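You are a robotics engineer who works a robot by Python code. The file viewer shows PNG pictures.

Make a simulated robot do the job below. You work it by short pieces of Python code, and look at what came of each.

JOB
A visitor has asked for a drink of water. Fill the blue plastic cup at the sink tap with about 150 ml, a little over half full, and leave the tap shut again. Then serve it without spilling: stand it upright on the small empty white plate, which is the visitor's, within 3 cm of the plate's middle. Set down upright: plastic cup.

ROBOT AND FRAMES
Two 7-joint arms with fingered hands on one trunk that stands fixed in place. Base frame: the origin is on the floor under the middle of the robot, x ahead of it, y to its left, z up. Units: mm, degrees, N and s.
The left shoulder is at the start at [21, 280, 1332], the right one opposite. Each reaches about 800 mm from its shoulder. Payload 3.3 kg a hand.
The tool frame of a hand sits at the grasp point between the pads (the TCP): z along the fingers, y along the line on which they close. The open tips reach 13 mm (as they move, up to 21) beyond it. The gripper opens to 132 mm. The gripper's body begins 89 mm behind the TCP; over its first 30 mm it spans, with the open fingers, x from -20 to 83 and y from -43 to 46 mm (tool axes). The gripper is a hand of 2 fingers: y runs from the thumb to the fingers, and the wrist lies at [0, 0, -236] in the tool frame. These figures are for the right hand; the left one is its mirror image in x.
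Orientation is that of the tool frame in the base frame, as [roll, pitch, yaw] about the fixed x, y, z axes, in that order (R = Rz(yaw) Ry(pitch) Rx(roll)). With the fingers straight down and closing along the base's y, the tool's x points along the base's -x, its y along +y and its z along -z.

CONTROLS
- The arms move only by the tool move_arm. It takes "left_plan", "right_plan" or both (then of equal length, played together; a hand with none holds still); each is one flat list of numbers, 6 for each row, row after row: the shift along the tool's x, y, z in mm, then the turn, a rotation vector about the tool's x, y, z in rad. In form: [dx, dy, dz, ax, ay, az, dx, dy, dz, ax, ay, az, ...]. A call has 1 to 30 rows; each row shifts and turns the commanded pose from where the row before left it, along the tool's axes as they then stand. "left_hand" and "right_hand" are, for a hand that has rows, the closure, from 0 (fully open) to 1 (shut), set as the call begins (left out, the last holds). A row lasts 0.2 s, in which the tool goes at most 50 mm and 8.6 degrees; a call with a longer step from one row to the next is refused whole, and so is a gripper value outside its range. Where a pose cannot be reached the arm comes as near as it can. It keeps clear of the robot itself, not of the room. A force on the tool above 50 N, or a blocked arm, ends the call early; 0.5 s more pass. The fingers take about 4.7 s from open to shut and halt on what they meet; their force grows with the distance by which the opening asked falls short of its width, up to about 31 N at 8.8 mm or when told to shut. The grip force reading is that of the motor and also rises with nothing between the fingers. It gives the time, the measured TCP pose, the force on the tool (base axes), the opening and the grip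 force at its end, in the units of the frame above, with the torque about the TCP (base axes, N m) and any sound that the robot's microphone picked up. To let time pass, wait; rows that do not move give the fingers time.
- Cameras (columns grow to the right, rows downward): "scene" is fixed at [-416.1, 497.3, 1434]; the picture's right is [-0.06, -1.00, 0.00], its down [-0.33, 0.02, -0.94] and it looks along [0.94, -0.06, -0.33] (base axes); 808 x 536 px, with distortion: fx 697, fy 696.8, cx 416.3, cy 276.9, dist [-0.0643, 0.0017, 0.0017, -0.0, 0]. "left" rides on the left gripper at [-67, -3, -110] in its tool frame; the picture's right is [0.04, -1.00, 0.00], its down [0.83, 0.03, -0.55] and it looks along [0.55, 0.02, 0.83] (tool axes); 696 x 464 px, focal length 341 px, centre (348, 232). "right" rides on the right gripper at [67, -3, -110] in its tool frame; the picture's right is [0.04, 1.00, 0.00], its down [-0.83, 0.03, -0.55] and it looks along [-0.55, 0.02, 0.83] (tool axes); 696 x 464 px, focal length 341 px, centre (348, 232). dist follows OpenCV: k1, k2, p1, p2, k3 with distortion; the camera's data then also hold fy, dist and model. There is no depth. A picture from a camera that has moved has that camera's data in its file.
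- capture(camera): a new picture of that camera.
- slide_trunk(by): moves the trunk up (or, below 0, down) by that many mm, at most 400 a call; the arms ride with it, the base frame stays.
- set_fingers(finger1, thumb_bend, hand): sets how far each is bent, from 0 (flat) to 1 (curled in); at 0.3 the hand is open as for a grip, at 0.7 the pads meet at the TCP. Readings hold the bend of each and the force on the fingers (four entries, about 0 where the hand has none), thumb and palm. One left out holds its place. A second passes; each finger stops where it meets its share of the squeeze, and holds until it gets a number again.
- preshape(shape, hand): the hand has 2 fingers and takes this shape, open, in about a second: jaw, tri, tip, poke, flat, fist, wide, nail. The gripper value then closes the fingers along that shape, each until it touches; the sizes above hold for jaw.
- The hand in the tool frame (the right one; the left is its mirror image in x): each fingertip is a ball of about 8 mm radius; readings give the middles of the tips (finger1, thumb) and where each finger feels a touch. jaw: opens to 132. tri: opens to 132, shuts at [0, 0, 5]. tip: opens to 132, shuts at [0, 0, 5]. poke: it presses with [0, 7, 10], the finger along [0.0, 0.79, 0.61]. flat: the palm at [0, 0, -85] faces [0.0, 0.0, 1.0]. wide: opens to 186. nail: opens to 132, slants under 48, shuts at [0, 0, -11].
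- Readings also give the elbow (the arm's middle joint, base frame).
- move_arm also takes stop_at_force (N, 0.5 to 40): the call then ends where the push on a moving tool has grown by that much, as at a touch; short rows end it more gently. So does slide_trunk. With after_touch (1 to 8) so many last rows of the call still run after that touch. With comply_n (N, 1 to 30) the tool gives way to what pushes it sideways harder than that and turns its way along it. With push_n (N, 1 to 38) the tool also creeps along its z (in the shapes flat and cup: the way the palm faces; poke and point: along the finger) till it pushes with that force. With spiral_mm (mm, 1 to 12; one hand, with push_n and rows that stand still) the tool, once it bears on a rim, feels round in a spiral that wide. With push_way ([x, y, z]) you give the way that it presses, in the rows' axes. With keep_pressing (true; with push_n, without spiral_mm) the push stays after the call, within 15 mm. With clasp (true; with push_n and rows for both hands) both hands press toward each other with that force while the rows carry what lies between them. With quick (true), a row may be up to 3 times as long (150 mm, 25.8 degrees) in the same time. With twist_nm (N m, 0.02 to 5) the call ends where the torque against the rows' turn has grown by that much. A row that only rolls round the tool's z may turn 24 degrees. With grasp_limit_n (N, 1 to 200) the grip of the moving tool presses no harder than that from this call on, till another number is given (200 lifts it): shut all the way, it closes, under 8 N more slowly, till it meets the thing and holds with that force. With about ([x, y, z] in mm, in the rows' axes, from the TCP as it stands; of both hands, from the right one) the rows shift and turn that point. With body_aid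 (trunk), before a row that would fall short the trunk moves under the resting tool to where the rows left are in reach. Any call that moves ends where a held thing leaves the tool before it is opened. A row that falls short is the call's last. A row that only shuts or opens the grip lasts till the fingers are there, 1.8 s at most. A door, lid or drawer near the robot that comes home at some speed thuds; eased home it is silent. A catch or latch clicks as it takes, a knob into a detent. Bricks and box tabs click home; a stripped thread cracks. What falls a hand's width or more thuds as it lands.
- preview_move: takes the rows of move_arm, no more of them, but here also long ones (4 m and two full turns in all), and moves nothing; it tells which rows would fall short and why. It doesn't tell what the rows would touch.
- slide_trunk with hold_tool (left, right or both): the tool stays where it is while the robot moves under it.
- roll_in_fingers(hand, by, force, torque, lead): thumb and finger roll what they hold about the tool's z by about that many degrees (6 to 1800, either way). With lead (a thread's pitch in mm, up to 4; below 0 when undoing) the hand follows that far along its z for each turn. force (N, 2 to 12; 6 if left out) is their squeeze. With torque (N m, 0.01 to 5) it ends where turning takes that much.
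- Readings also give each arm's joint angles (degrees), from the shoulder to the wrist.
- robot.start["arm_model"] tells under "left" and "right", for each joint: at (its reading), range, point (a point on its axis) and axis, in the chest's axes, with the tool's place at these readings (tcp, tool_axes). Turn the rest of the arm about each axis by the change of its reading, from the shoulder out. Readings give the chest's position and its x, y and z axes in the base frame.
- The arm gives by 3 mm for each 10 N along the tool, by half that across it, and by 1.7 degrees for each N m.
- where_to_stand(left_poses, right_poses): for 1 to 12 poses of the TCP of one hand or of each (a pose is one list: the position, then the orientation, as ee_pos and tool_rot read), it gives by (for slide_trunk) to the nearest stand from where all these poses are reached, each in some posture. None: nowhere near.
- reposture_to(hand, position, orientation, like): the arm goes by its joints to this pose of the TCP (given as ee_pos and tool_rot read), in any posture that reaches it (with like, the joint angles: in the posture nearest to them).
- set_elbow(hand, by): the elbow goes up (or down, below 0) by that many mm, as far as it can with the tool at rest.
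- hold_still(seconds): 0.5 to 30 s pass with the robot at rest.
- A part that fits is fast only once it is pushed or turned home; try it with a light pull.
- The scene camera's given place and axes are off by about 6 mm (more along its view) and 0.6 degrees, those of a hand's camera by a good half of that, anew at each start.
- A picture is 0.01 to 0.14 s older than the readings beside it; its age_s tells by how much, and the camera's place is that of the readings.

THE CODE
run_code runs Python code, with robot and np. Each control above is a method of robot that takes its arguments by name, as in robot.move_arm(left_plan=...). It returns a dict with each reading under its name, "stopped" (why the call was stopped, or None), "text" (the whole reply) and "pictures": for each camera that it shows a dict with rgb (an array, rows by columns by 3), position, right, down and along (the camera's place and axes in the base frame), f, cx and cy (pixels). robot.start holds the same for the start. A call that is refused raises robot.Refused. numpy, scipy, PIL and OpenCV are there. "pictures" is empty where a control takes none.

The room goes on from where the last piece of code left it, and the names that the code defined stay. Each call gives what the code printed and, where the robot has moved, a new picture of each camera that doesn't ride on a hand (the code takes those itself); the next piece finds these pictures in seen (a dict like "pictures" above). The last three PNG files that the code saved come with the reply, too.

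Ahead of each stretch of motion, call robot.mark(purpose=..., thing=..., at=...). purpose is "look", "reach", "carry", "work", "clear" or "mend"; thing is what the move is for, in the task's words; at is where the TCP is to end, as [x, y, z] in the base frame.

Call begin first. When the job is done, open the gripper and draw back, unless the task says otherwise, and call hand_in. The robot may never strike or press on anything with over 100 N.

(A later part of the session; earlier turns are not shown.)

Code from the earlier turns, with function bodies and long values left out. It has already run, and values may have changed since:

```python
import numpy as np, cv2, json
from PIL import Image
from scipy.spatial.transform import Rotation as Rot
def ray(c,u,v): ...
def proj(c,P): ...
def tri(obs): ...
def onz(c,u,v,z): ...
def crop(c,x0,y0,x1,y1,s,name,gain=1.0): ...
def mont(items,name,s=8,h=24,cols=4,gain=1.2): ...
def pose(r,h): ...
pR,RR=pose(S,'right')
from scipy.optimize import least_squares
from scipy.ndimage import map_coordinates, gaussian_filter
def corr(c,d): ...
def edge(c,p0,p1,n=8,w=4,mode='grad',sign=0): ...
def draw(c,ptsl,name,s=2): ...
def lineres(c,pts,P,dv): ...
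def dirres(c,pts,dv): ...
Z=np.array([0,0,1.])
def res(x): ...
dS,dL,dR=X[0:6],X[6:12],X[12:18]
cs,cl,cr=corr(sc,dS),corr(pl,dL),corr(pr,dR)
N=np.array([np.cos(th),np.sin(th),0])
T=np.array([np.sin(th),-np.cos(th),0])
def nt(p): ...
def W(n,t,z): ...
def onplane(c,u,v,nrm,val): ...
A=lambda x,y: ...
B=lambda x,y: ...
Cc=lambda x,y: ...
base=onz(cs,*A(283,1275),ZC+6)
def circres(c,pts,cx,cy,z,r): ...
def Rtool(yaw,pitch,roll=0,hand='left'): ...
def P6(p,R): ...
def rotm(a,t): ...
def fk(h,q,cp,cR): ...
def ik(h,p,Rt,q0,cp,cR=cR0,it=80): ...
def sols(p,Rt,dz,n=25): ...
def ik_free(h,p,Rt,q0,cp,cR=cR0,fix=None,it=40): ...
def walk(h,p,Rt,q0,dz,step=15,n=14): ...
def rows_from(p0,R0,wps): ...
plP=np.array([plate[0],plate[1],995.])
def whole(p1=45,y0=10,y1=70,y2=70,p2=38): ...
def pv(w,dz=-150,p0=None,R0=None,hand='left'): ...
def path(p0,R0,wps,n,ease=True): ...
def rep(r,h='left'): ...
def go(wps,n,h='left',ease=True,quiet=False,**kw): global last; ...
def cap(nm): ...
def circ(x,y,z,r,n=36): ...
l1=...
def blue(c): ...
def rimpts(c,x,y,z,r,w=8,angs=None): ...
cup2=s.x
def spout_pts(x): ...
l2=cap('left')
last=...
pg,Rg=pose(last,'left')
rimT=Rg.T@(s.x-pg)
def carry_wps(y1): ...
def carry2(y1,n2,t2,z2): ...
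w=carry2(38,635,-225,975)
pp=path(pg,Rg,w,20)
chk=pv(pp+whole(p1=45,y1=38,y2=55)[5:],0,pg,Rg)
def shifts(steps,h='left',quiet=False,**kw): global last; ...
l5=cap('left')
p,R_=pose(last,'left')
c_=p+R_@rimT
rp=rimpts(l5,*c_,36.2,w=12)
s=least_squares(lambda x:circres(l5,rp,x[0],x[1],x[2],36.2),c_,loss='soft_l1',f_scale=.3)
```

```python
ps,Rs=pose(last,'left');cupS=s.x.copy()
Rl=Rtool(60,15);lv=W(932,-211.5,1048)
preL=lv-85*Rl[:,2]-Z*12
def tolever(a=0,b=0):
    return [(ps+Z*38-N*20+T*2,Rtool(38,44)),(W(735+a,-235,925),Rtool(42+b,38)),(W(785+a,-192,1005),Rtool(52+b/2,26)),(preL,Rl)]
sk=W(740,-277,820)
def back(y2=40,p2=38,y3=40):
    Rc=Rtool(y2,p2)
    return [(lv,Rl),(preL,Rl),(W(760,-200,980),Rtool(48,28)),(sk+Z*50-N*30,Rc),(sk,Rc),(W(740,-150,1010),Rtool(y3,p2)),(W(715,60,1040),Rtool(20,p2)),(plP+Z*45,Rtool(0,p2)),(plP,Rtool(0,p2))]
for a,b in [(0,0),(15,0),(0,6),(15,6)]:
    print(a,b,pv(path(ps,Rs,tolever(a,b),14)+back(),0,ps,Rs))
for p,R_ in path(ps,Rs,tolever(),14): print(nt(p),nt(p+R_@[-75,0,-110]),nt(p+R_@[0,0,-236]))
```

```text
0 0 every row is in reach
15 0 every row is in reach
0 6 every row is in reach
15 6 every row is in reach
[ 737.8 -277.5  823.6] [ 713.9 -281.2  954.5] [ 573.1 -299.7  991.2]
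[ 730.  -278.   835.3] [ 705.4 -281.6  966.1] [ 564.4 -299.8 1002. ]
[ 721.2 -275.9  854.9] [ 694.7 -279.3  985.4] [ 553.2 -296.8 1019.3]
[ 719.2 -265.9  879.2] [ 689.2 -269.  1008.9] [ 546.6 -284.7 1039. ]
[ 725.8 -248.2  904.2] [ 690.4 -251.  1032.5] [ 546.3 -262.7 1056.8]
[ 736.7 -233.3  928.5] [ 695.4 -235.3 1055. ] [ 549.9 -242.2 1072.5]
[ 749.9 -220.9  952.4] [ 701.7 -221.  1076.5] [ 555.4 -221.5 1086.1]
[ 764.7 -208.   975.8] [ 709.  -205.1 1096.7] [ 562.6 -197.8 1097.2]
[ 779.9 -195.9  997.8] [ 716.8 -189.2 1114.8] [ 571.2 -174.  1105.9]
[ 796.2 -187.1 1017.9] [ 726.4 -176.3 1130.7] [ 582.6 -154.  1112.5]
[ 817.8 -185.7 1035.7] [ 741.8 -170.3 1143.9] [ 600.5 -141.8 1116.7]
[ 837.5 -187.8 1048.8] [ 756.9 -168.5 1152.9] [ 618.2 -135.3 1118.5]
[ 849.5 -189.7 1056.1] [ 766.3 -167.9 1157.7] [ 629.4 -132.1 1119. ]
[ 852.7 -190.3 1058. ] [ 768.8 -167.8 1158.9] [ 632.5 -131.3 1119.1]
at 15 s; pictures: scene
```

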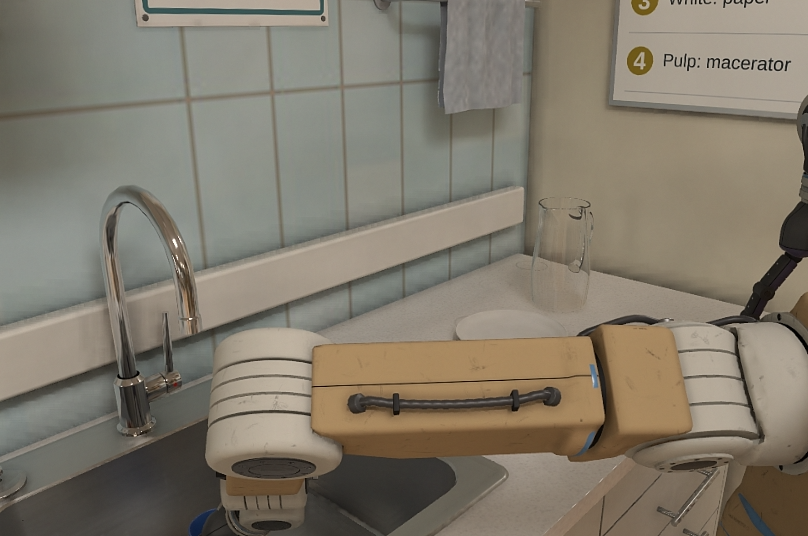

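```python
w=[(ps+Z*42-N*20+T*1,Rtool(38,44)),(W(730,-218,922),Rtool(43,38)),(W(782,-174,1002),Rtool(52,26)),(preL,Rl)]
chk=pv(path(ps,Rs,w,15)+back(),0,ps,Rs);print(chk)
if chk.startswith('every'):
    robot.mark(purpose='clear',thing='blue plastic cup',at=[float(v) for v in ps])
    last=robot.move_arm(left_plan=[0]*6,left_hand=0.26);rep(last)
    l6=cap('left');draw(l6,[],'a.png')
    if last['left_width']>88:
        robot.mark(purpose='reach',thing='sink tap lever',at=[float(v) for v in lv])
        go(w,15)
        l7=cap('left')
        draw(l7,[proj(l7,[W(931.8,-210,1067),W(931.8,-215.6,976),W(931.8,-216,959),W(931.8,-276.5,994),base])-.5],'b.png')
```

```text
every row is in reach
t 16.3 stopped None
  ee_pos [327.4, 719.6, 820.1]
  tool_rot [-179.6, 44.7, -142.1]
  ft_force [-0.3, 0.5, -0.1]
  torque [0.02, -0.04, -0.03]
  width 97.0
  finger_force 0.1
  fingertips [[0.2, 56.5, 4.4], [0.7, -57.7, 5.2]]
  joint angles [46.2, 98.4, -91.9, 95.1, -3.9, -22.1, -151.8]
  elbow [13.3, 572.4, 1191.6]
  nt [ 740.4 -277.2  820.1] chest [8.7, 3.1, 1180.4]
  * left_mean force [-0.05, 0.08, 0.38]
  * right_mean force [0.16, 0.07, -0.03]
  * left joints allow a turn about the tool's z of [20.0, -330.0]
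t 20.3 stopped None
  ee_pos [467.3, 737.5, 1059.2]
  tool_rot [-179.8, 75.2, -119.4]
  ft_force [-0.3, 0.8, -0.2]
  torque [0.03, -0.03, 0.02]
  width 97.1
  finger_force 0.2
  fingertips [[0.2, 56.5, 4.4], [0.7, -57.7, 5.2]]
  joint angles [64.1, 81.4, -62.6, 94.3, -32.7, -69.5, -150.5]
  elbow [91.2, 564.5, 1159.6]
  nt [ 852.  -190.9 1059.2] chest [9.7, 3.9, 1181.2]
  * left joints allow a turn about the tool's z of [30.0, -360.0]
at 20 s; pictures: scene, a.png, b.png
```

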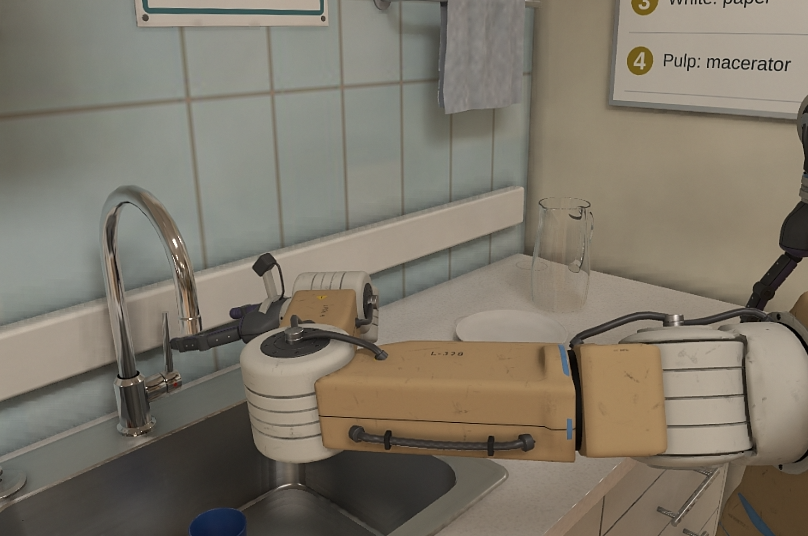

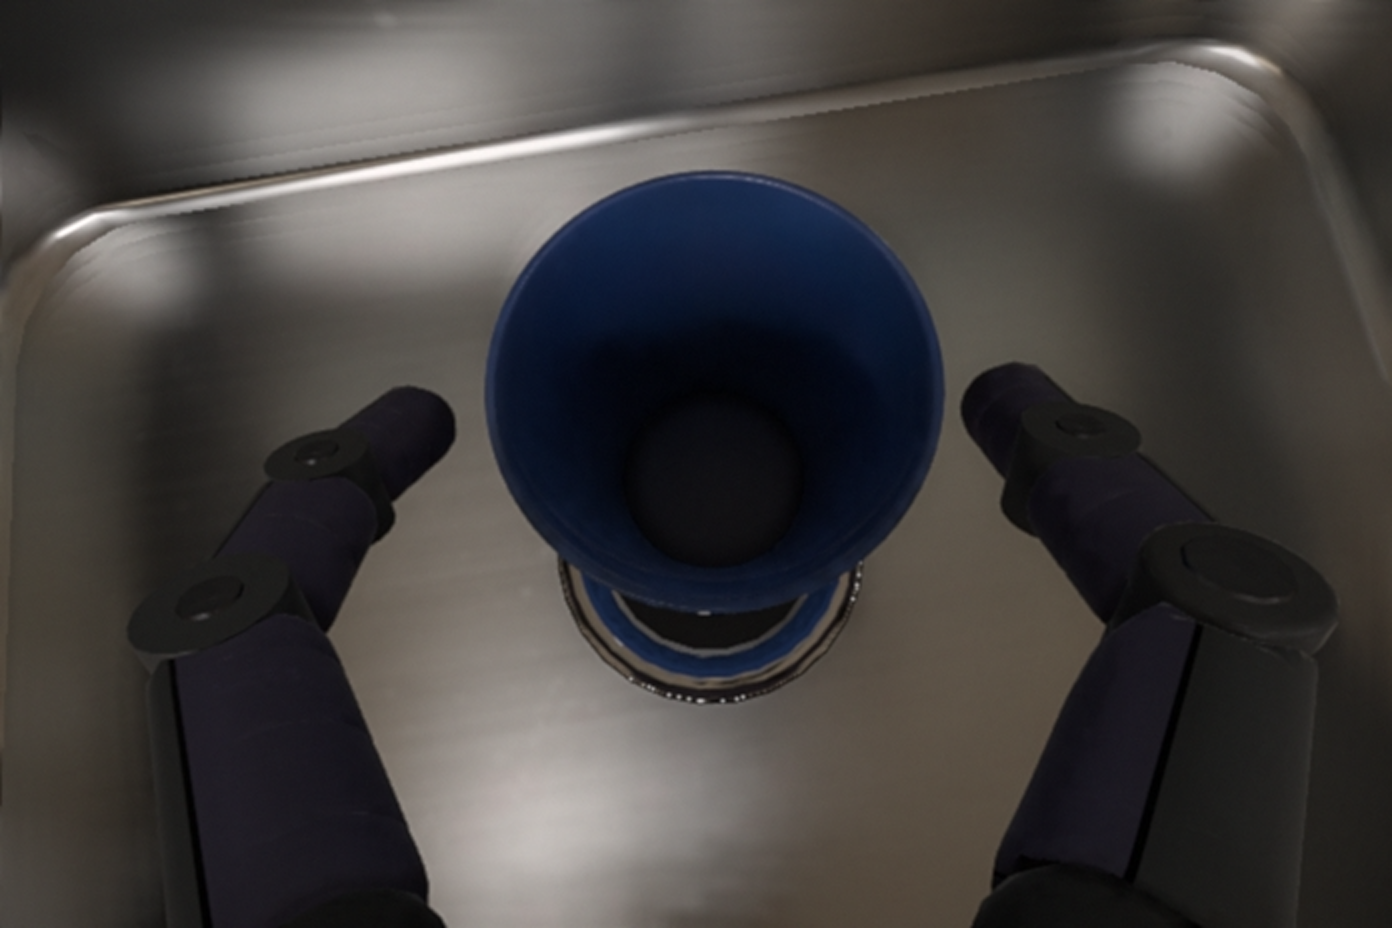

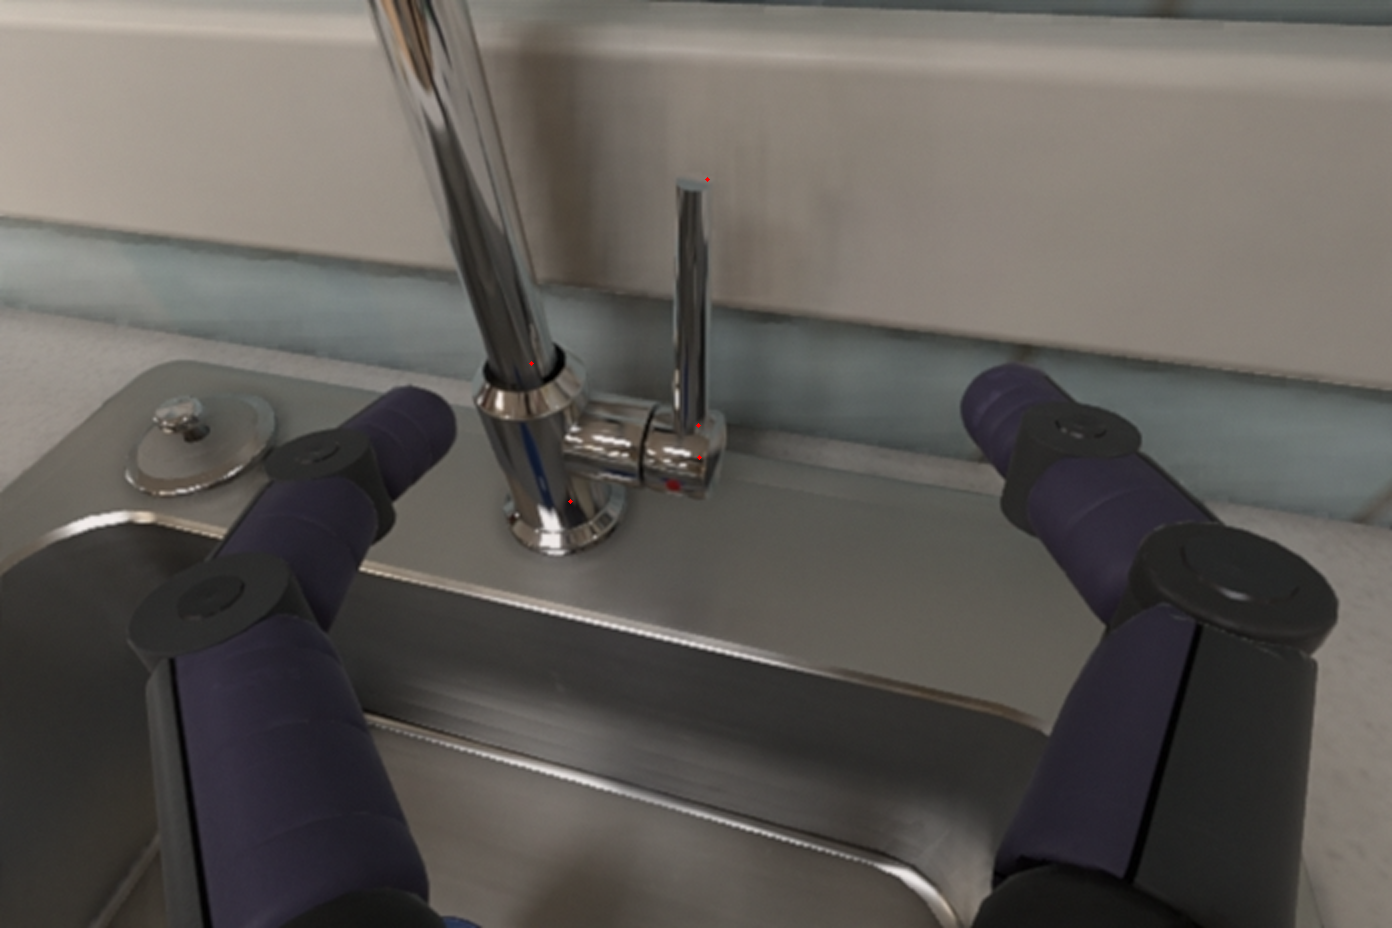

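```python
s7=corr(seen['scene'],dS)
for nm,a,b in [('top',A(427,712),(693.5/2,184/2)),('root',A(449,1005),(690.5/2,427/2)),('dot',A(476,1073),(673/2,486/2)),('bodytop',A(243,1025),(524/2,367/2))]:
    p,e=tri([(cs,*a),(l7,*b)]);print(nm,nt(p),e)
# cup inner shape
botL1=[(260+x/6,85+y/6) for x,y in [(335,750),(375,635),(455,572),(545,553),(640,577),(715,645),(752,750),(358,855)]]
botL2=[(x/2,y/2) for x,y in [(622,480),(645,420),(710,391),(775,420),(799,480),(775,540),(712,567),(648,542)]]
s=least_squares(lambda x:np.r_[circres(l1,botL1,*x),circres(l2,botL2,*x)],[463,296,914,25]);print('inner bottom',s.x,s.fun)
for z in (912,915):
    s=least_squares(lambda x:circres(l2,botL2,x[0],x[1],z,x[2]),[463,296,25]);print(z,s.x)
cupS=np.array([331.5,718.5,840.5])
def rin(d): return 34.7-d*(34.7-26.0)/98
def vol(d): 
    h=98-d;a=26.0;b=rin(d);return np.pi*h/3*(a*a+a*b+b*b)/1000
print([(d,round(vol(d))) for d in (0,30,35,38,40,42,45,50,60,70)])
def zoomdraw(c,ctr,h,s,ptsl,gain=2.0):
    u0,v0=int(ctr[0])-h,int(ctr[1])-h
    im=cv2.copyMakeBorder(c['rgb'],200,200,200,200,cv2.BORDER_CONSTANT)[v0+200:v0+200+2*h,u0+200:u0+200+2*h]
    im=cv2.resize(np.clip(im*float(gain),0,255).astype(np.uint8),None,fx=s,fy=s,interpolation=cv2.INTER_CUBIC)
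    for pts in ptsl:
        for u,v in pts: cv2.circle(im,(int((u-u0)*s),int((v-v0)*s)),1,(255,0,0),-1)
    return im
Image.fromarray(zoomdraw(s7,proj(s7,cupS)[0],40,10,[proj(s7,circ(*cupS,36.2)),proj(s7,circ(*(cupS-Z*39),rin(39)))])).save('a.png')
crop(l7,220,75,400,290,6,'b.png',1.3)
pR1,RR1=pose(last,'right')
def segdist(a,b,c,d):
    t=np.linspace(0,1,60)[:,None];P=a+(b-a)*t;Q=c+(d-c)*t;return np.linalg.norm(P[:,None]-Q[None],axis=2).min()
for wr in [(260,40,1470),(240,90,1420),(240,120,1370),(270,80,1400),(220,70,1470)]:
  for yaw,pt in [(90,10),(85,12)]:
    Rr=Rtool(yaw,pt,-90,'right')
    if Rr[0,0]>0: Rr=Rtool(yaw,pt,90,'right')
    p=np.array(wr)+236*Rr[:,2]
    c=dict(cr);c['position']=p+Rr@RR.T@(cr['position']-pR)
    for k in('right','down','along'):c[k]=Rr@RR.T@cr[k]
    d=cupS-c['position'];q=proj(c,[cupS,cupS-Z*10,W(744,-277,1114)])
    print(wr,p,c['position'],'el',round(np.degrees(np.arctan2(-d[2],np.hypot(*d[:2])))),'px',q[0],q[2],'mm/px',round(10/np.linalg.norm(q[0]-q[1]),2),
      'los',round(segdist(c['position'],cupS,np.array([25,283,1182.]),np.array([150,545,1160.]))),round(segdist(c['position'],cupS,np.array([390,610,1110.]),np.array([150,545,1160.]))),pv(path(pR1,RR1,[(p,Rr)],14),0,pR1,RR1,'right')[:110])
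```

```text
top [ 926.8 -212.3 1068.6] [0.5, 0.5]
root [ 927.6 -217.4  979.3] [0.1, 0.1]
dot [ 911.9 -220.2  964.2] [0.2, 0.2]
bodytop [ 928.4 -277.7  995.4] [0.3, 0.3]
inner bottom [463.1 295.7 925.4  25.6] [ 0.3  0.5  0.4  0.3  0.1 -0.1  0.4  0.7 -0.8 -0.6 -0.2 -0.4 -0.1  0.1 -0.1 -0.3]
912 [465.4 295.8  27.1]
915 [464.8 295.8  26.7]
[(0, 286), (30, 181), (35, 165), (38, 155), (40, 149), (42, 143), (45, 134), (50, 120), (60, 92), (70, 65)]
(260, 40, 1470) [ 260.   272.4 1429. ] [ 190.6  165.5 1447.2] el 47 px [64.3 86.1] [208.4  97.4] mm/px 2.02 los 146 95 every row is in reach
(260, 40, 1470) [ 280.1  270.  1420.9] [ 201.8  170.2 1442.8] el 47 px [74.7 47.9] [220.3  57.9] mm/px 2.03 los 150 95 every row is in reach
(240, 90, 1420) [ 240.   322.4 1379. ] [ 170.6  215.5 1397.2] el 47 px [ 69.9 106.7] [224. 120.] mm/px 1.89 los 130 92 every row is in reach
(240, 90, 1420) [ 260.1  320.  1370.9] [ 181.8  220.2 1392.8] el 47 px [81.4 69.4] [236.9  81.7] mm/px 1.91 los 134 92 every row is in reach
(240, 120, 1370) [ 240.   352.4 1329. ] [ 170.6  245.5 1347.2] el 45 px [ 81.8 113.9] [245.9 128.4] mm/px 1.78 los 126 97 right hand would fall short: row 12, 13, 14 (row 12: the arm would meet the robot's body; short by 18.0 mm and
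(240, 120, 1370) [ 260.1  350.  1320.9] [ 181.8  250.2 1342.8] el 46 px [93.4 76.5] [259.6  90.1] mm/px 1.79 los 131 97 right hand would fall short: row 12, 13, 14 (row 12: the arm would meet the robot's body; short by 19.0 mm and
(270, 80, 1400) [ 270.   312.4 1359. ] [ 200.6  205.5 1377.2] el 45 px [78.4 87.4] [236.1  99.8] mm/px 1.85 los 148 102 every row is in reach
(270, 80, 1400) [ 290.1  310.  1350.9] [ 211.8  210.2 1372.8] el 46 px [88.5 48.6] [248.9  59.6] mm/px 1.86 los 153 102 every row is in reach
(220, 70, 1470) [ 220.   302.4 1429. ] [ 150.6  195.5 1447.2] el 48 px [ 59.2 113.3] [203.6 126.2] mm/px 2.01 los 121 85 every row is in reach
(220, 70, 1470) [ 240.1  300.  1420.9] [ 161.8  200.2 1442.8] el 48 px [71.4 76.8] [216.3  88.8] mm/px 2.04 los 126 85 every row is in reach
at 20 s; pictures: scene, a.png, b.png
```

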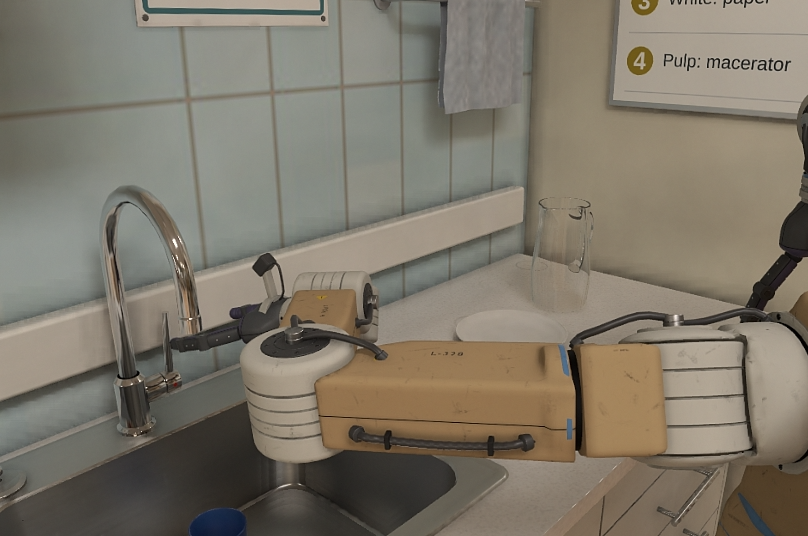

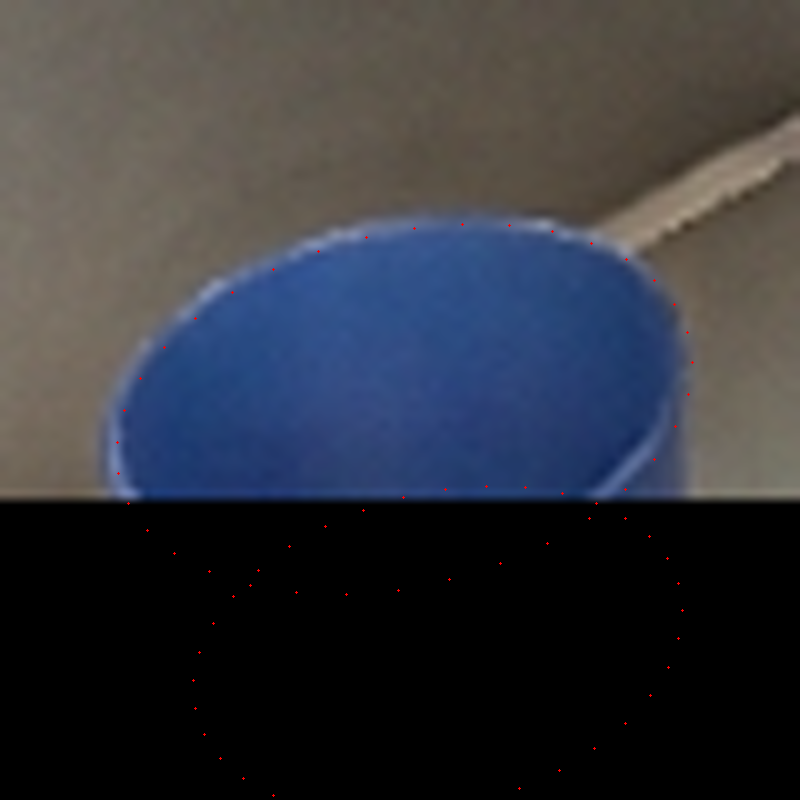

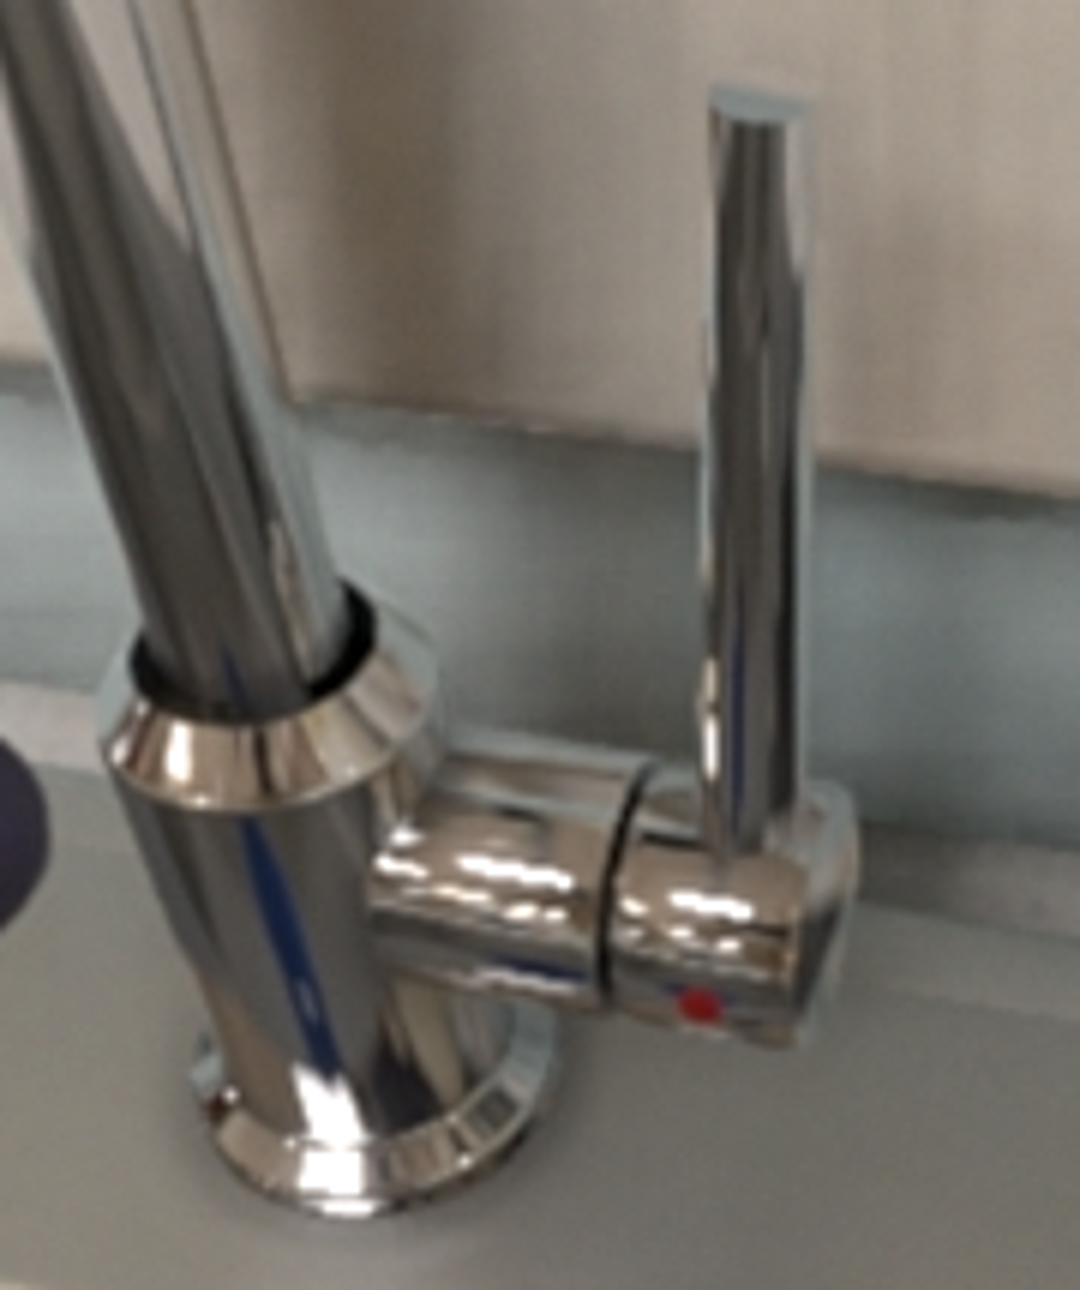

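```python
def radial(c,ctr3,r,w,fun,n=72):
    g=fun(gaussian_filter(c['rgb'].astype(float),(0.8,0.8,0)));ctr=proj(c,ctr3)[0]-.5;out=[];st=[]
    for q in proj(c,circ(*ctr3,r,n))-.5:
        d=(q-ctr)/np.linalg.norm(q-ctr);s=np.arange(-w,w,0.1);t=np.array([-d[1],d[0]])
        pr_=np.mean([map_coordinates(g,[q[1]+s*d[1]+b*t[1],q[0]+s*d[0]+b*t[0]],order=1,mode='nearest') for b in(-1.5,0,1.5)],0)
        gr=gaussian_filter(np.gradient(pr_),5);i=np.argmax(gr);out.append(q+s[i]*d+.5);st.append(gr[i]*10)
    return np.array(out),np.array(st)
tiles=[]
for c,c0 in [(l1,cup2[:3]),(l2,cup2[:3]),(l6,cupS)]:
    rp,st=radial(c,c0,36.2,9,lambda g:g[...,0]-g[...,2])
    s=least_squares(lambda x:circres(c,rp,x[0],x[1],c0[2],x[2]),[c0[0],c0[1],36],loss='soft_l1',f_scale=.3);ctr=np.r_[s.x[:2],c0[2]]
    bp,st=radial(c,ctr-Z*90,26,5,lambda g:g[...,2]-g[...,0])
    k=st>np.percentile(st,45)
    if c is l1: k&=bp[:,1]<226
    s2=least_squares(lambda x:circres(c,bp[k],ctr[0],ctr[1],ctr[2]-x[0],x[1]),[95,26],loss='soft_l1',f_scale=.3)
    print(s.x,np.std(s.fun).round(2),'depth,r',s2.x,np.std(s2.fun).round(2))
    tiles.append(zoomdraw(c,proj(c,ctr)[0],120,4,[rp,bp[k]],3))
Image.fromarray(np.hstack(tiles[:2])).save('a.png');Image.fromarray(tiles[2]).save('b.png')
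```

```text
[463.4 296.8  36.2] 0.63 depth,r [86.6 25.5] 1.09
[463.6 296.1  36.3] 0.05 depth,r [91.2 26.1] 0.27
[330.8 718.6  36.8] 0.55 depth,r [88.8 26.5] 0.24
at 20 s; pictures: a.png, b.png
```

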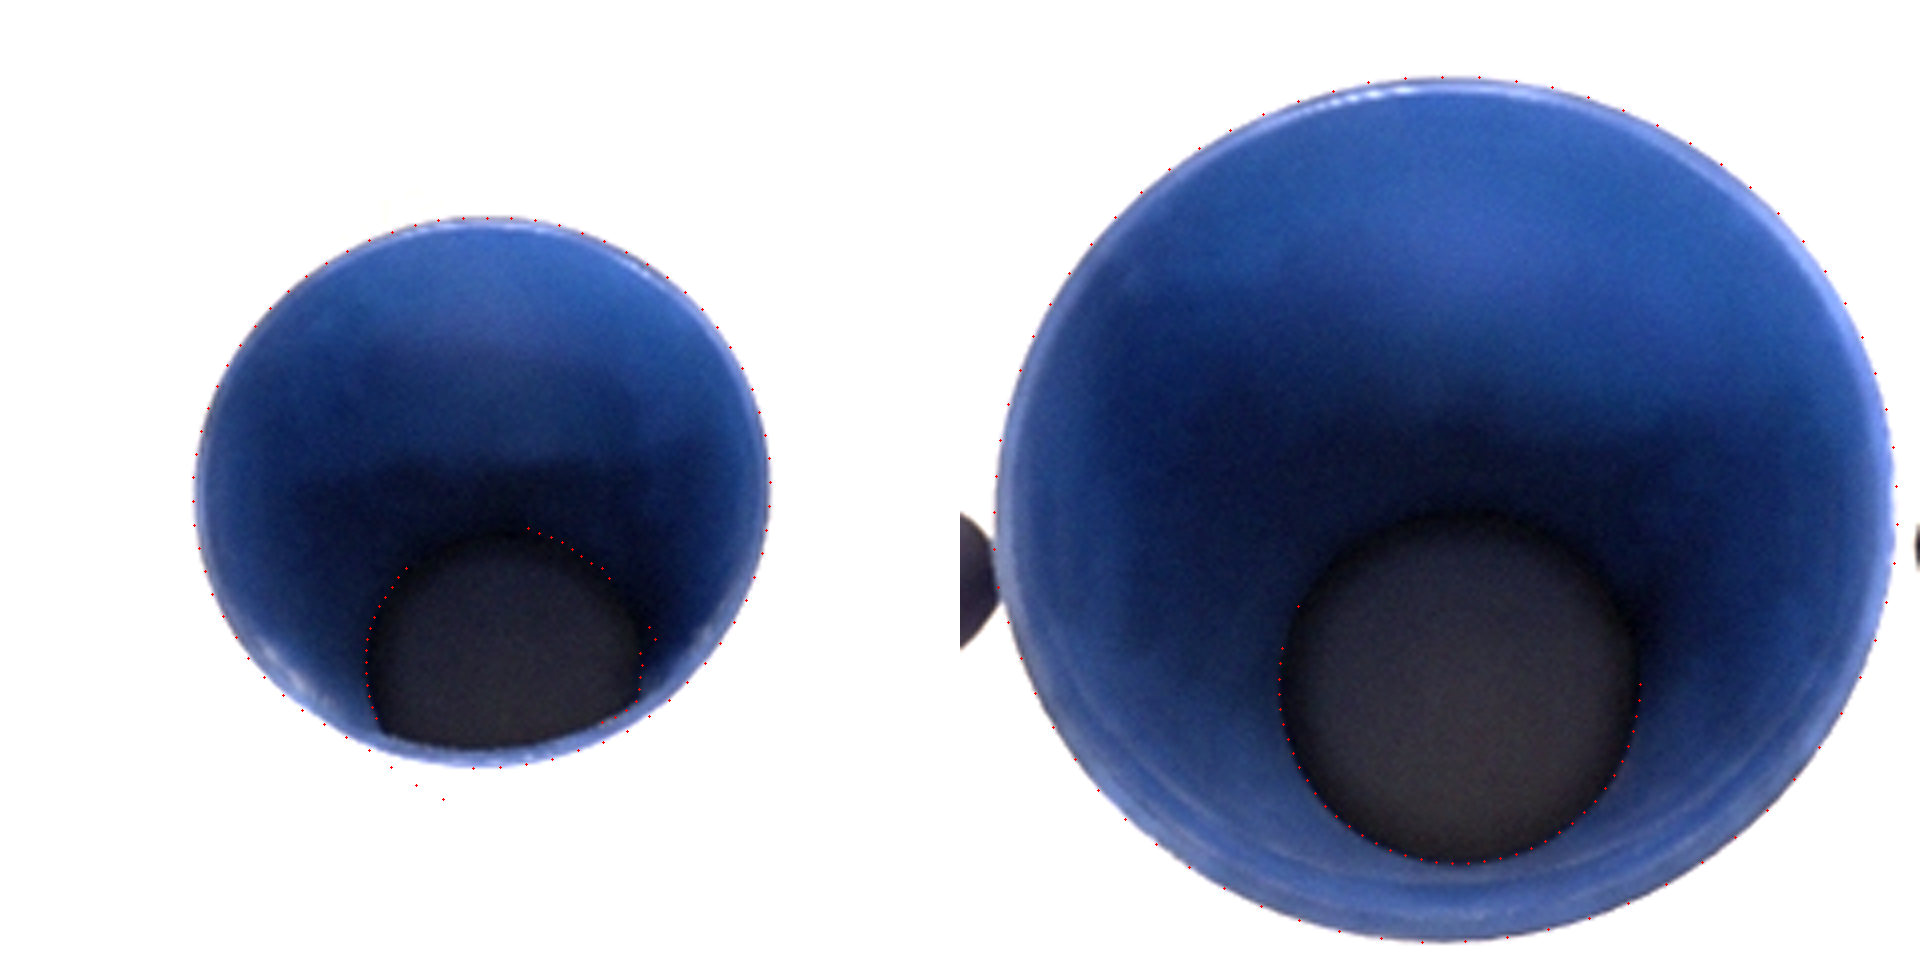

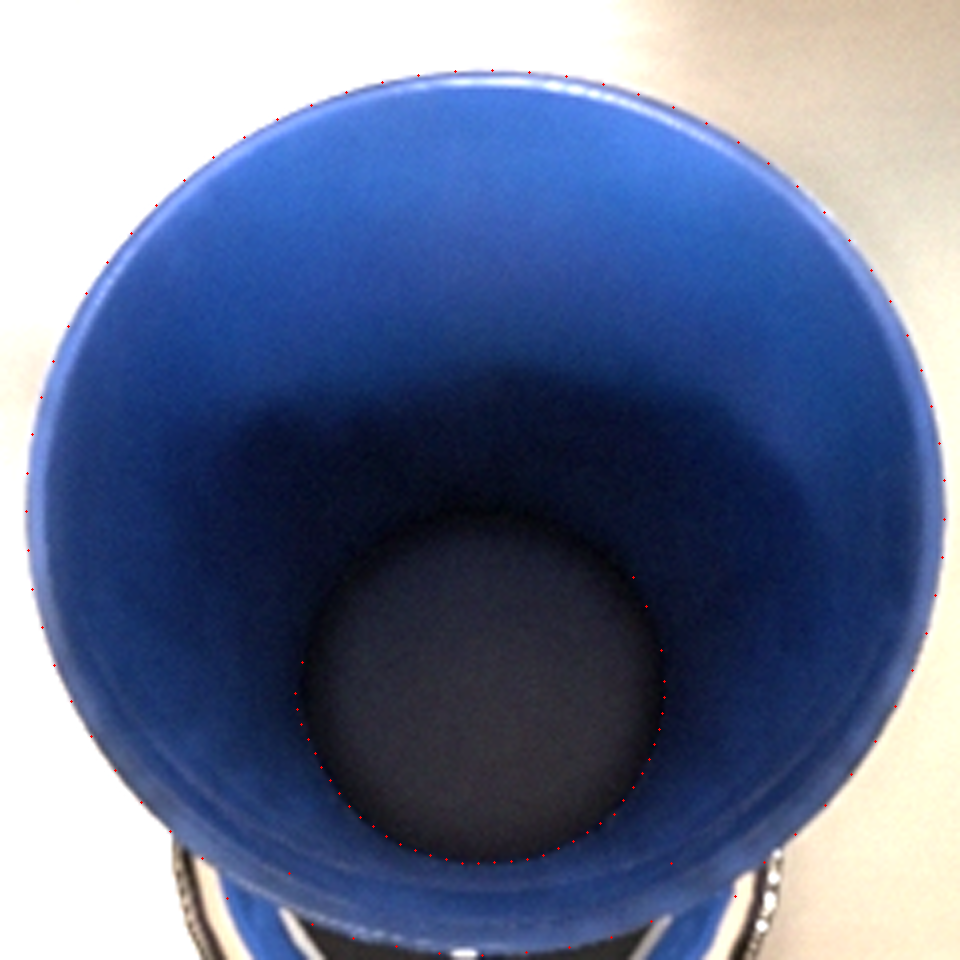

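```python
DEP=94.
def rin(d): return 34.4-d*(34.4-26.1)/DEP
def vol(d): 
    h=DEP-d;a=26.1;b=rin(d);return np.pi*h/3*(a*a+a*b+b*b)/1000
print([(d,round(vol(d))) for d in (0,30,33,36,40,45,50,60,70)])
Rr=Rtool(90,9,-90,'right')
if Rr[0,0]>0: Rr=Rtool(90,9,90,'right')
pr_look=np.array([262,45,1465.])+236*Rr[:,2]
chk=pv(path(pR1,RR1,[(pr_look,Rr)],14),0,pR1,RR1,'right');print(chk)
if chk.startswith('every'):
    robot.mark(purpose='look',thing='water level in the blue plastic cup',at=[float(v) for v in pr_look])
    go([(pr_look,Rr)],14,h='right')
    levP=W(927.0,-213.3,1051);gl=levP-4.5*Rl[:,2]
    robot.mark(purpose='reach',thing='sink tap lever',at=[float(v) for v in gl])
    p0,R0=pose(last,'left')
    # fingers narrow on the way; the slow start keeps them off the riser
    a=np.array([.01,.03,.06,.11,.18,.27,.38,.50,.63,.76,.87,.95,.99,1.0])
    dv=Rot.from_matrix(Rl@R0.T).as_rotvec()
    last=robot.move_arm(left_plan=rows_from(p0,R0,[(p0+(gl-p0)*k,Rot.from_rotvec(dv*k).as_matrix()@R0) for k in a]),left_hand=0.78);rep(last)
    l8=cap('left');r8=cap('right');s8=cap('scene')
    p,R_=pose(last,'left')
    draw(l8,[proj(l8,[W(926.8,-212.3,1068.6),W(927.6,-217.4,979.3),levP]+[p+R_@t for t in last['left_fingertips']])-.5],'a.png')
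    draw(r8,[proj(r8,[W(741,-277,1114)])-.5],'b.png')
    Image.fromarray(zoomdraw(r8,proj(r8,cupS)[0],40,10,[proj(r8,circ(*cupS,36.2)),proj(r8,circ(*(cupS-Z*36),rin(36)))])).save('c.png')
```

```text
[(0, 272), (30, 169), (33, 159), (36, 150), (40, 138), (45, 123), (50, 109), (60, 81), (70, 56)]
every row is in reach
t 24.4 stopped None
  ee_pos [260.5, 276.6, 1428.4]
  tool_rot [98.8, -0.1, 180.0]
  ft_force [-0.2, 0.0, -0.2]
  torque [-0.02, 0.02, -0.01]
  width 131.9
  finger_force 0.1
  fingertips [[0.0, 73.6, 4.7], [-0.4, -74.1, 4.9]]
  joint angles [130.6, -10.0, -64.5, 69.5, -33.1, 12.8, 118.7]
  elbow [241.2, -204.2, 1366.2]
  nt [ 379.8  -11.3 1428.4] chest [9.7, 3.9, 1181.7]
  * right joints allow a turn about the tool's z of [30.0, -290.0]
t 29.4 stopped None
  ee_pos [503.2, 802.6, 1053.2]
  tool_rot [-179.6, 75.1, -119.9]
  ft_force [0.2, -0.5, -0.5]
  torque [-0.01, 0.02, -0.01]
  width 31.1
  finger_force 0.1
  fingertips [[0.0, 21.6, 5.0], [-0.1, -24.5, 3.8]]
  joint angles [68.0, 75.2, -68.0, 71.7, -15.2, -54.4, -168.2]
  elbow [122.7, 554.6, 1153.6]
  nt [ 923.4 -211.5 1053.2] chest [9.9, 4.2, 1181.7]
  * left joints allow a turn about the tool's z of [40.0, -360.0]
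at 29 s; pictures: scene, a.png, b.png, c.png
```

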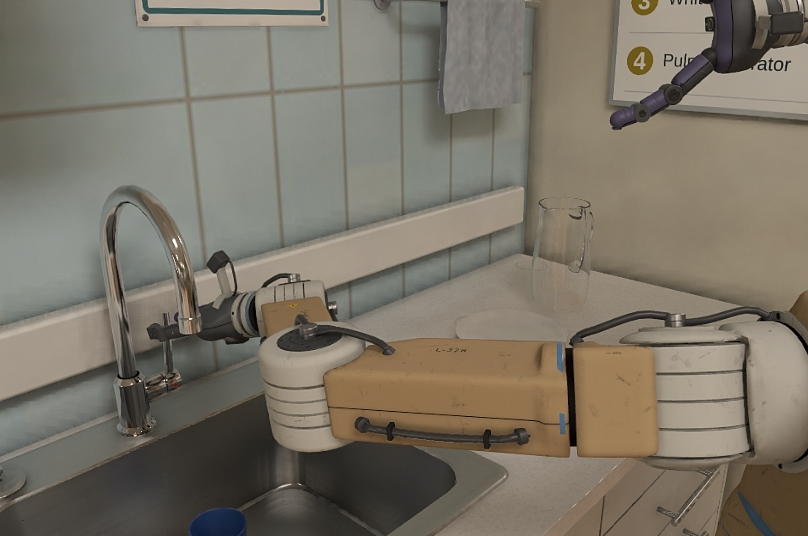

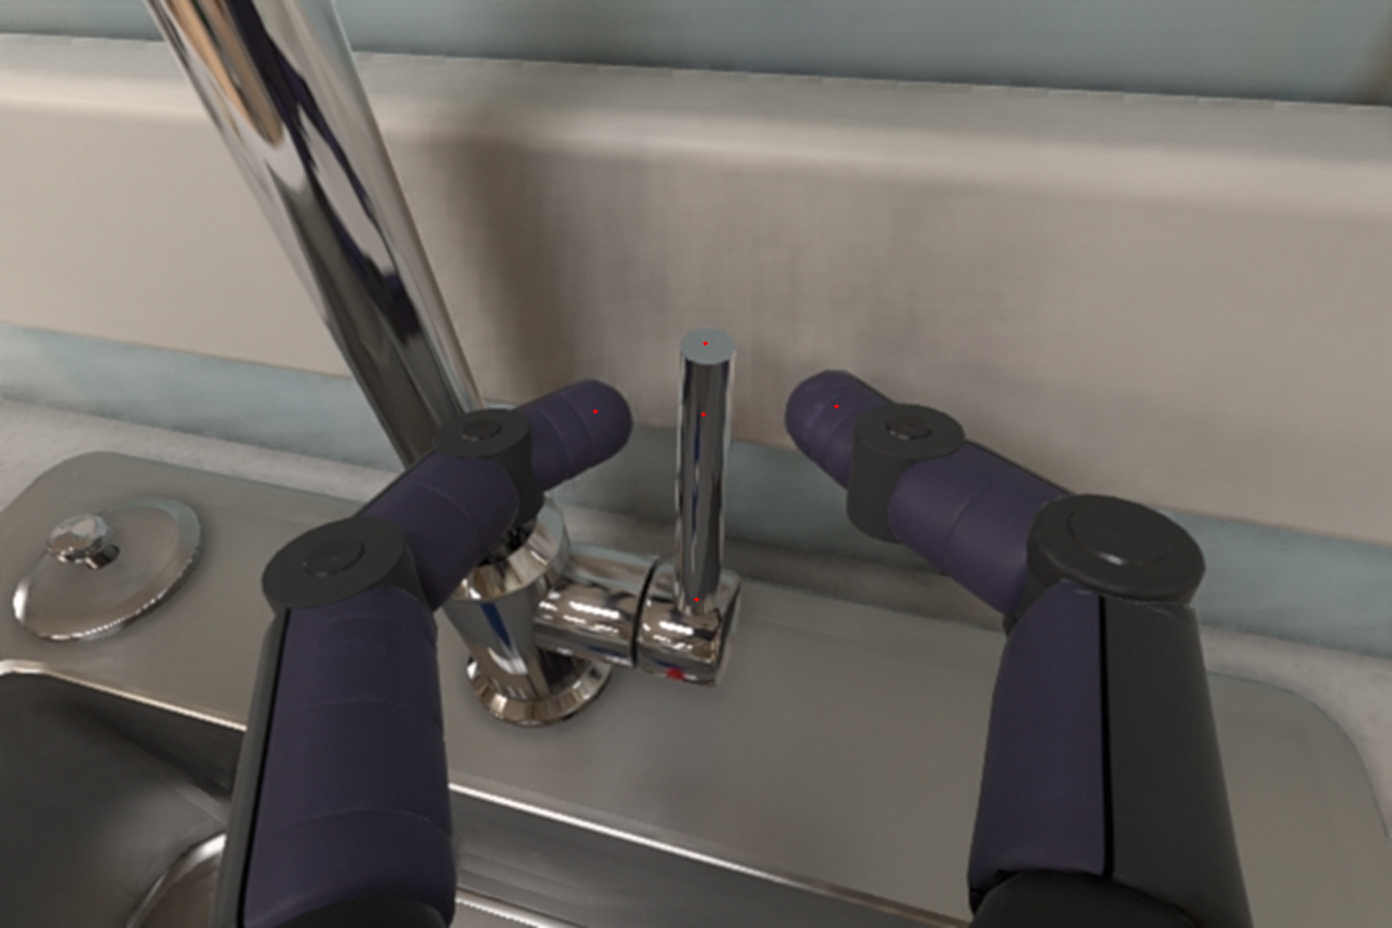

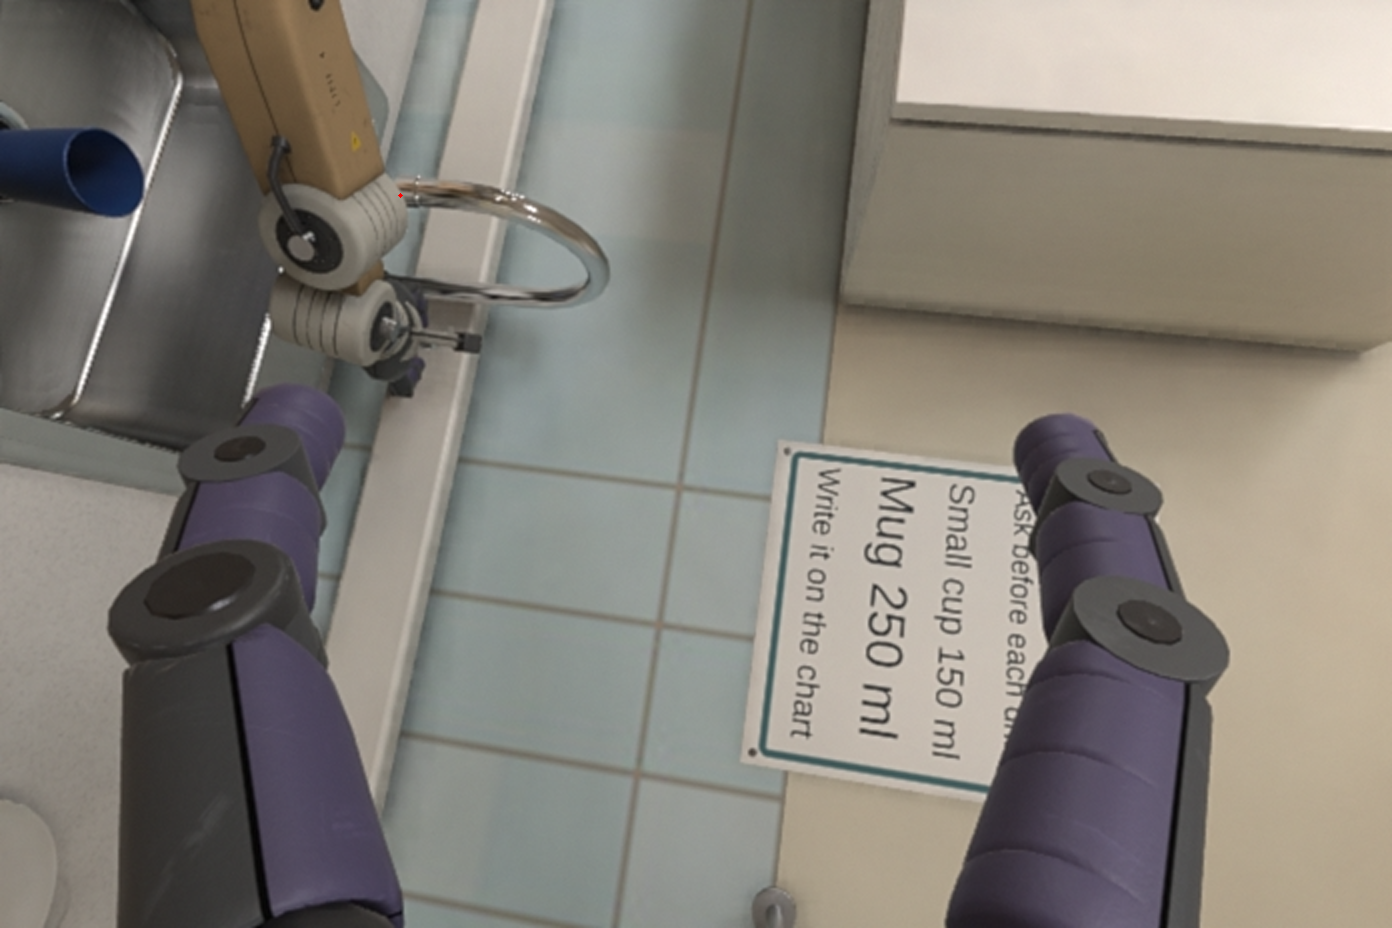

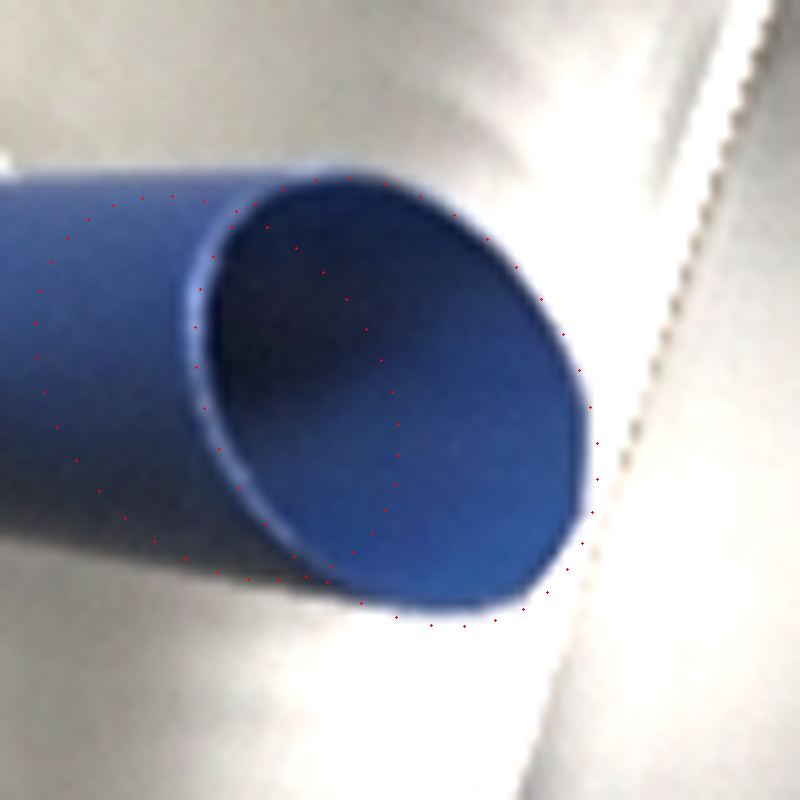

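```python
def depthmap(c):
    rp,st=radial(c,cupS,36.2,3,lambda g:g[...,0]-g[...,2])
    P=circ(*cupS,36.2,72);v=cupS[:2]-c['position'][:2];v/=np.linalg.norm(v)
    k=(((P[:,:2]-cupS[:2])@v)>4)&(rp[:,1]<c['rgb'].shape[0]-2)
    s=least_squares(lambda x:circres(c,rp[k],x[0],x[1],cupS[2],36.3),cupS[:2],loss='soft_l1');ctr=np.r_[s.x,cupS[2]]
    u0,v0=proj(c,ctr)[0].astype(int);H,Wd=c['rgb'].shape[:2];D=np.full((H,Wd),np.nan);Lat=D.copy()
    ds=np.arange(0,DEP,.25)
    for vv in range(max(0,v0-32),min(H,v0+32)):
        for uu in range(max(0,u0-32),u0+32):
            o,d=ray(c,uu+.5,vv+.5);Q=o+d*((ctr[2]-ds-o[2])/d[2])[:,None];rr=np.hypot(Q[:,0]-ctr[0],Q[:,1]-ctr[1])
            if rr[0]>32:continue
            i=np.argmax(rr>rin(ds));D[vv,uu]=ds[i];Lat[vv,uu]=(Q[i,:2]-ctr[:2])@[-v[1],v[0]]
    print('ctr',ctr,np.nanmax(D));return D,Lat,ctr
robot.mark(purpose='reach',thing='sink tap lever',at=[float(v) for v in gl])
last=robot.move_arm(left_plan=[0]*6,left_hand=1.0,grasp_limit_n=20);rep(last)
l9=cap('left');r9=cap('right');s9=cap('scene')
DR=depthmap(r9);DSn=depthmap(s9)
pk,Rk=pose(last,'left')
def profile(c,c0,DM,step=2):
    D,Lat,_=DM;df=c['rgb'].astype(float)-c0['rgb'];out=[]
    for d in np.arange(10,np.nanmax(D),step):
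        m=(D>=d)&(D<d+step)&(np.abs(Lat)>7)
        if m.sum()>2: out.append(np.r_[d+step/2,df[m].mean(0),np.sqrt((df[m]**2).mean())])
    return np.array(out)
def panel(r,s,l=None):
    a=zoomdraw(r,proj(r9,DR[2])[0],32,8,[proj(r9,circ(*(DR[2]-Z*36),rin(36)))]);b=zoomdraw(s,proj(s9,DSn[2])[0]-[0,20],32,8,[proj(s9,circ(*(DSn[2]-Z*36),rin(36)))])
    c=zoomdraw(s,(190,370),64,4,[],1.3)
    return np.hstack([a,b,c])
Image.fromarray(np.hstack([zoomdraw(l8,(352,250),110,4,[],1.4),zoomdraw(l9,(352,250),110,4,[],1.4)])).save('a.png')
print(profile(r8,r9,DR)[::4])
```

```text
t 31.7 stopped None
  ee_pos [503.0, 802.6, 1052.9]
  tool_rot [-179.9, 75.2, -120.1]
  ft_force [-4.1, 0.7, 0.9]
  torque [0.04, 0.02, 0.01]
  width 9.2
  finger_force 20.2
  fingertips [[0.3, 10.5, 4.1], [-0.3, -11.5, 2.7]]
  joint angles [68.1, 75.1, -68.1, 71.6, -15.1, -54.5, -168.3]
  elbow [122.7, 556.2, 1153.0]
  nt [ 923.2 -211.7 1052.9] chest [9.4, 4.2, 1181.7]
  * left_mean force [-0.58, 0.07, 0.15]
  * left_touch [[0.5, 5.5, 6.1], [0.0, -5.8, 4.9]]
  * right_mean force [0.02, -0.05, -0.09]
  * left joints allow a turn about the tool's z of [40.0, -360.0]
ctr [329.1 717.5 840.5] 68.5
ctr [333.1 720.1 840.5] 41.5
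[[11.  -0.6 -0.2 -0.8  1.6]
 [19.  -0.5 -0.2 -0.6  1.2]
 [27.  -0.9 -1.2 -1.4  1.9]
 [35.  -1.3 -1.7 -2.2  2.3]
 [43.  -0.7 -0.5 -1.1  1.4]
 [51.  -0.7 -0.3 -0.6  1.2]
 [59.   0.4  0.2  0.6  2.2]]
at 32 s; pictures: scene, a.png
```

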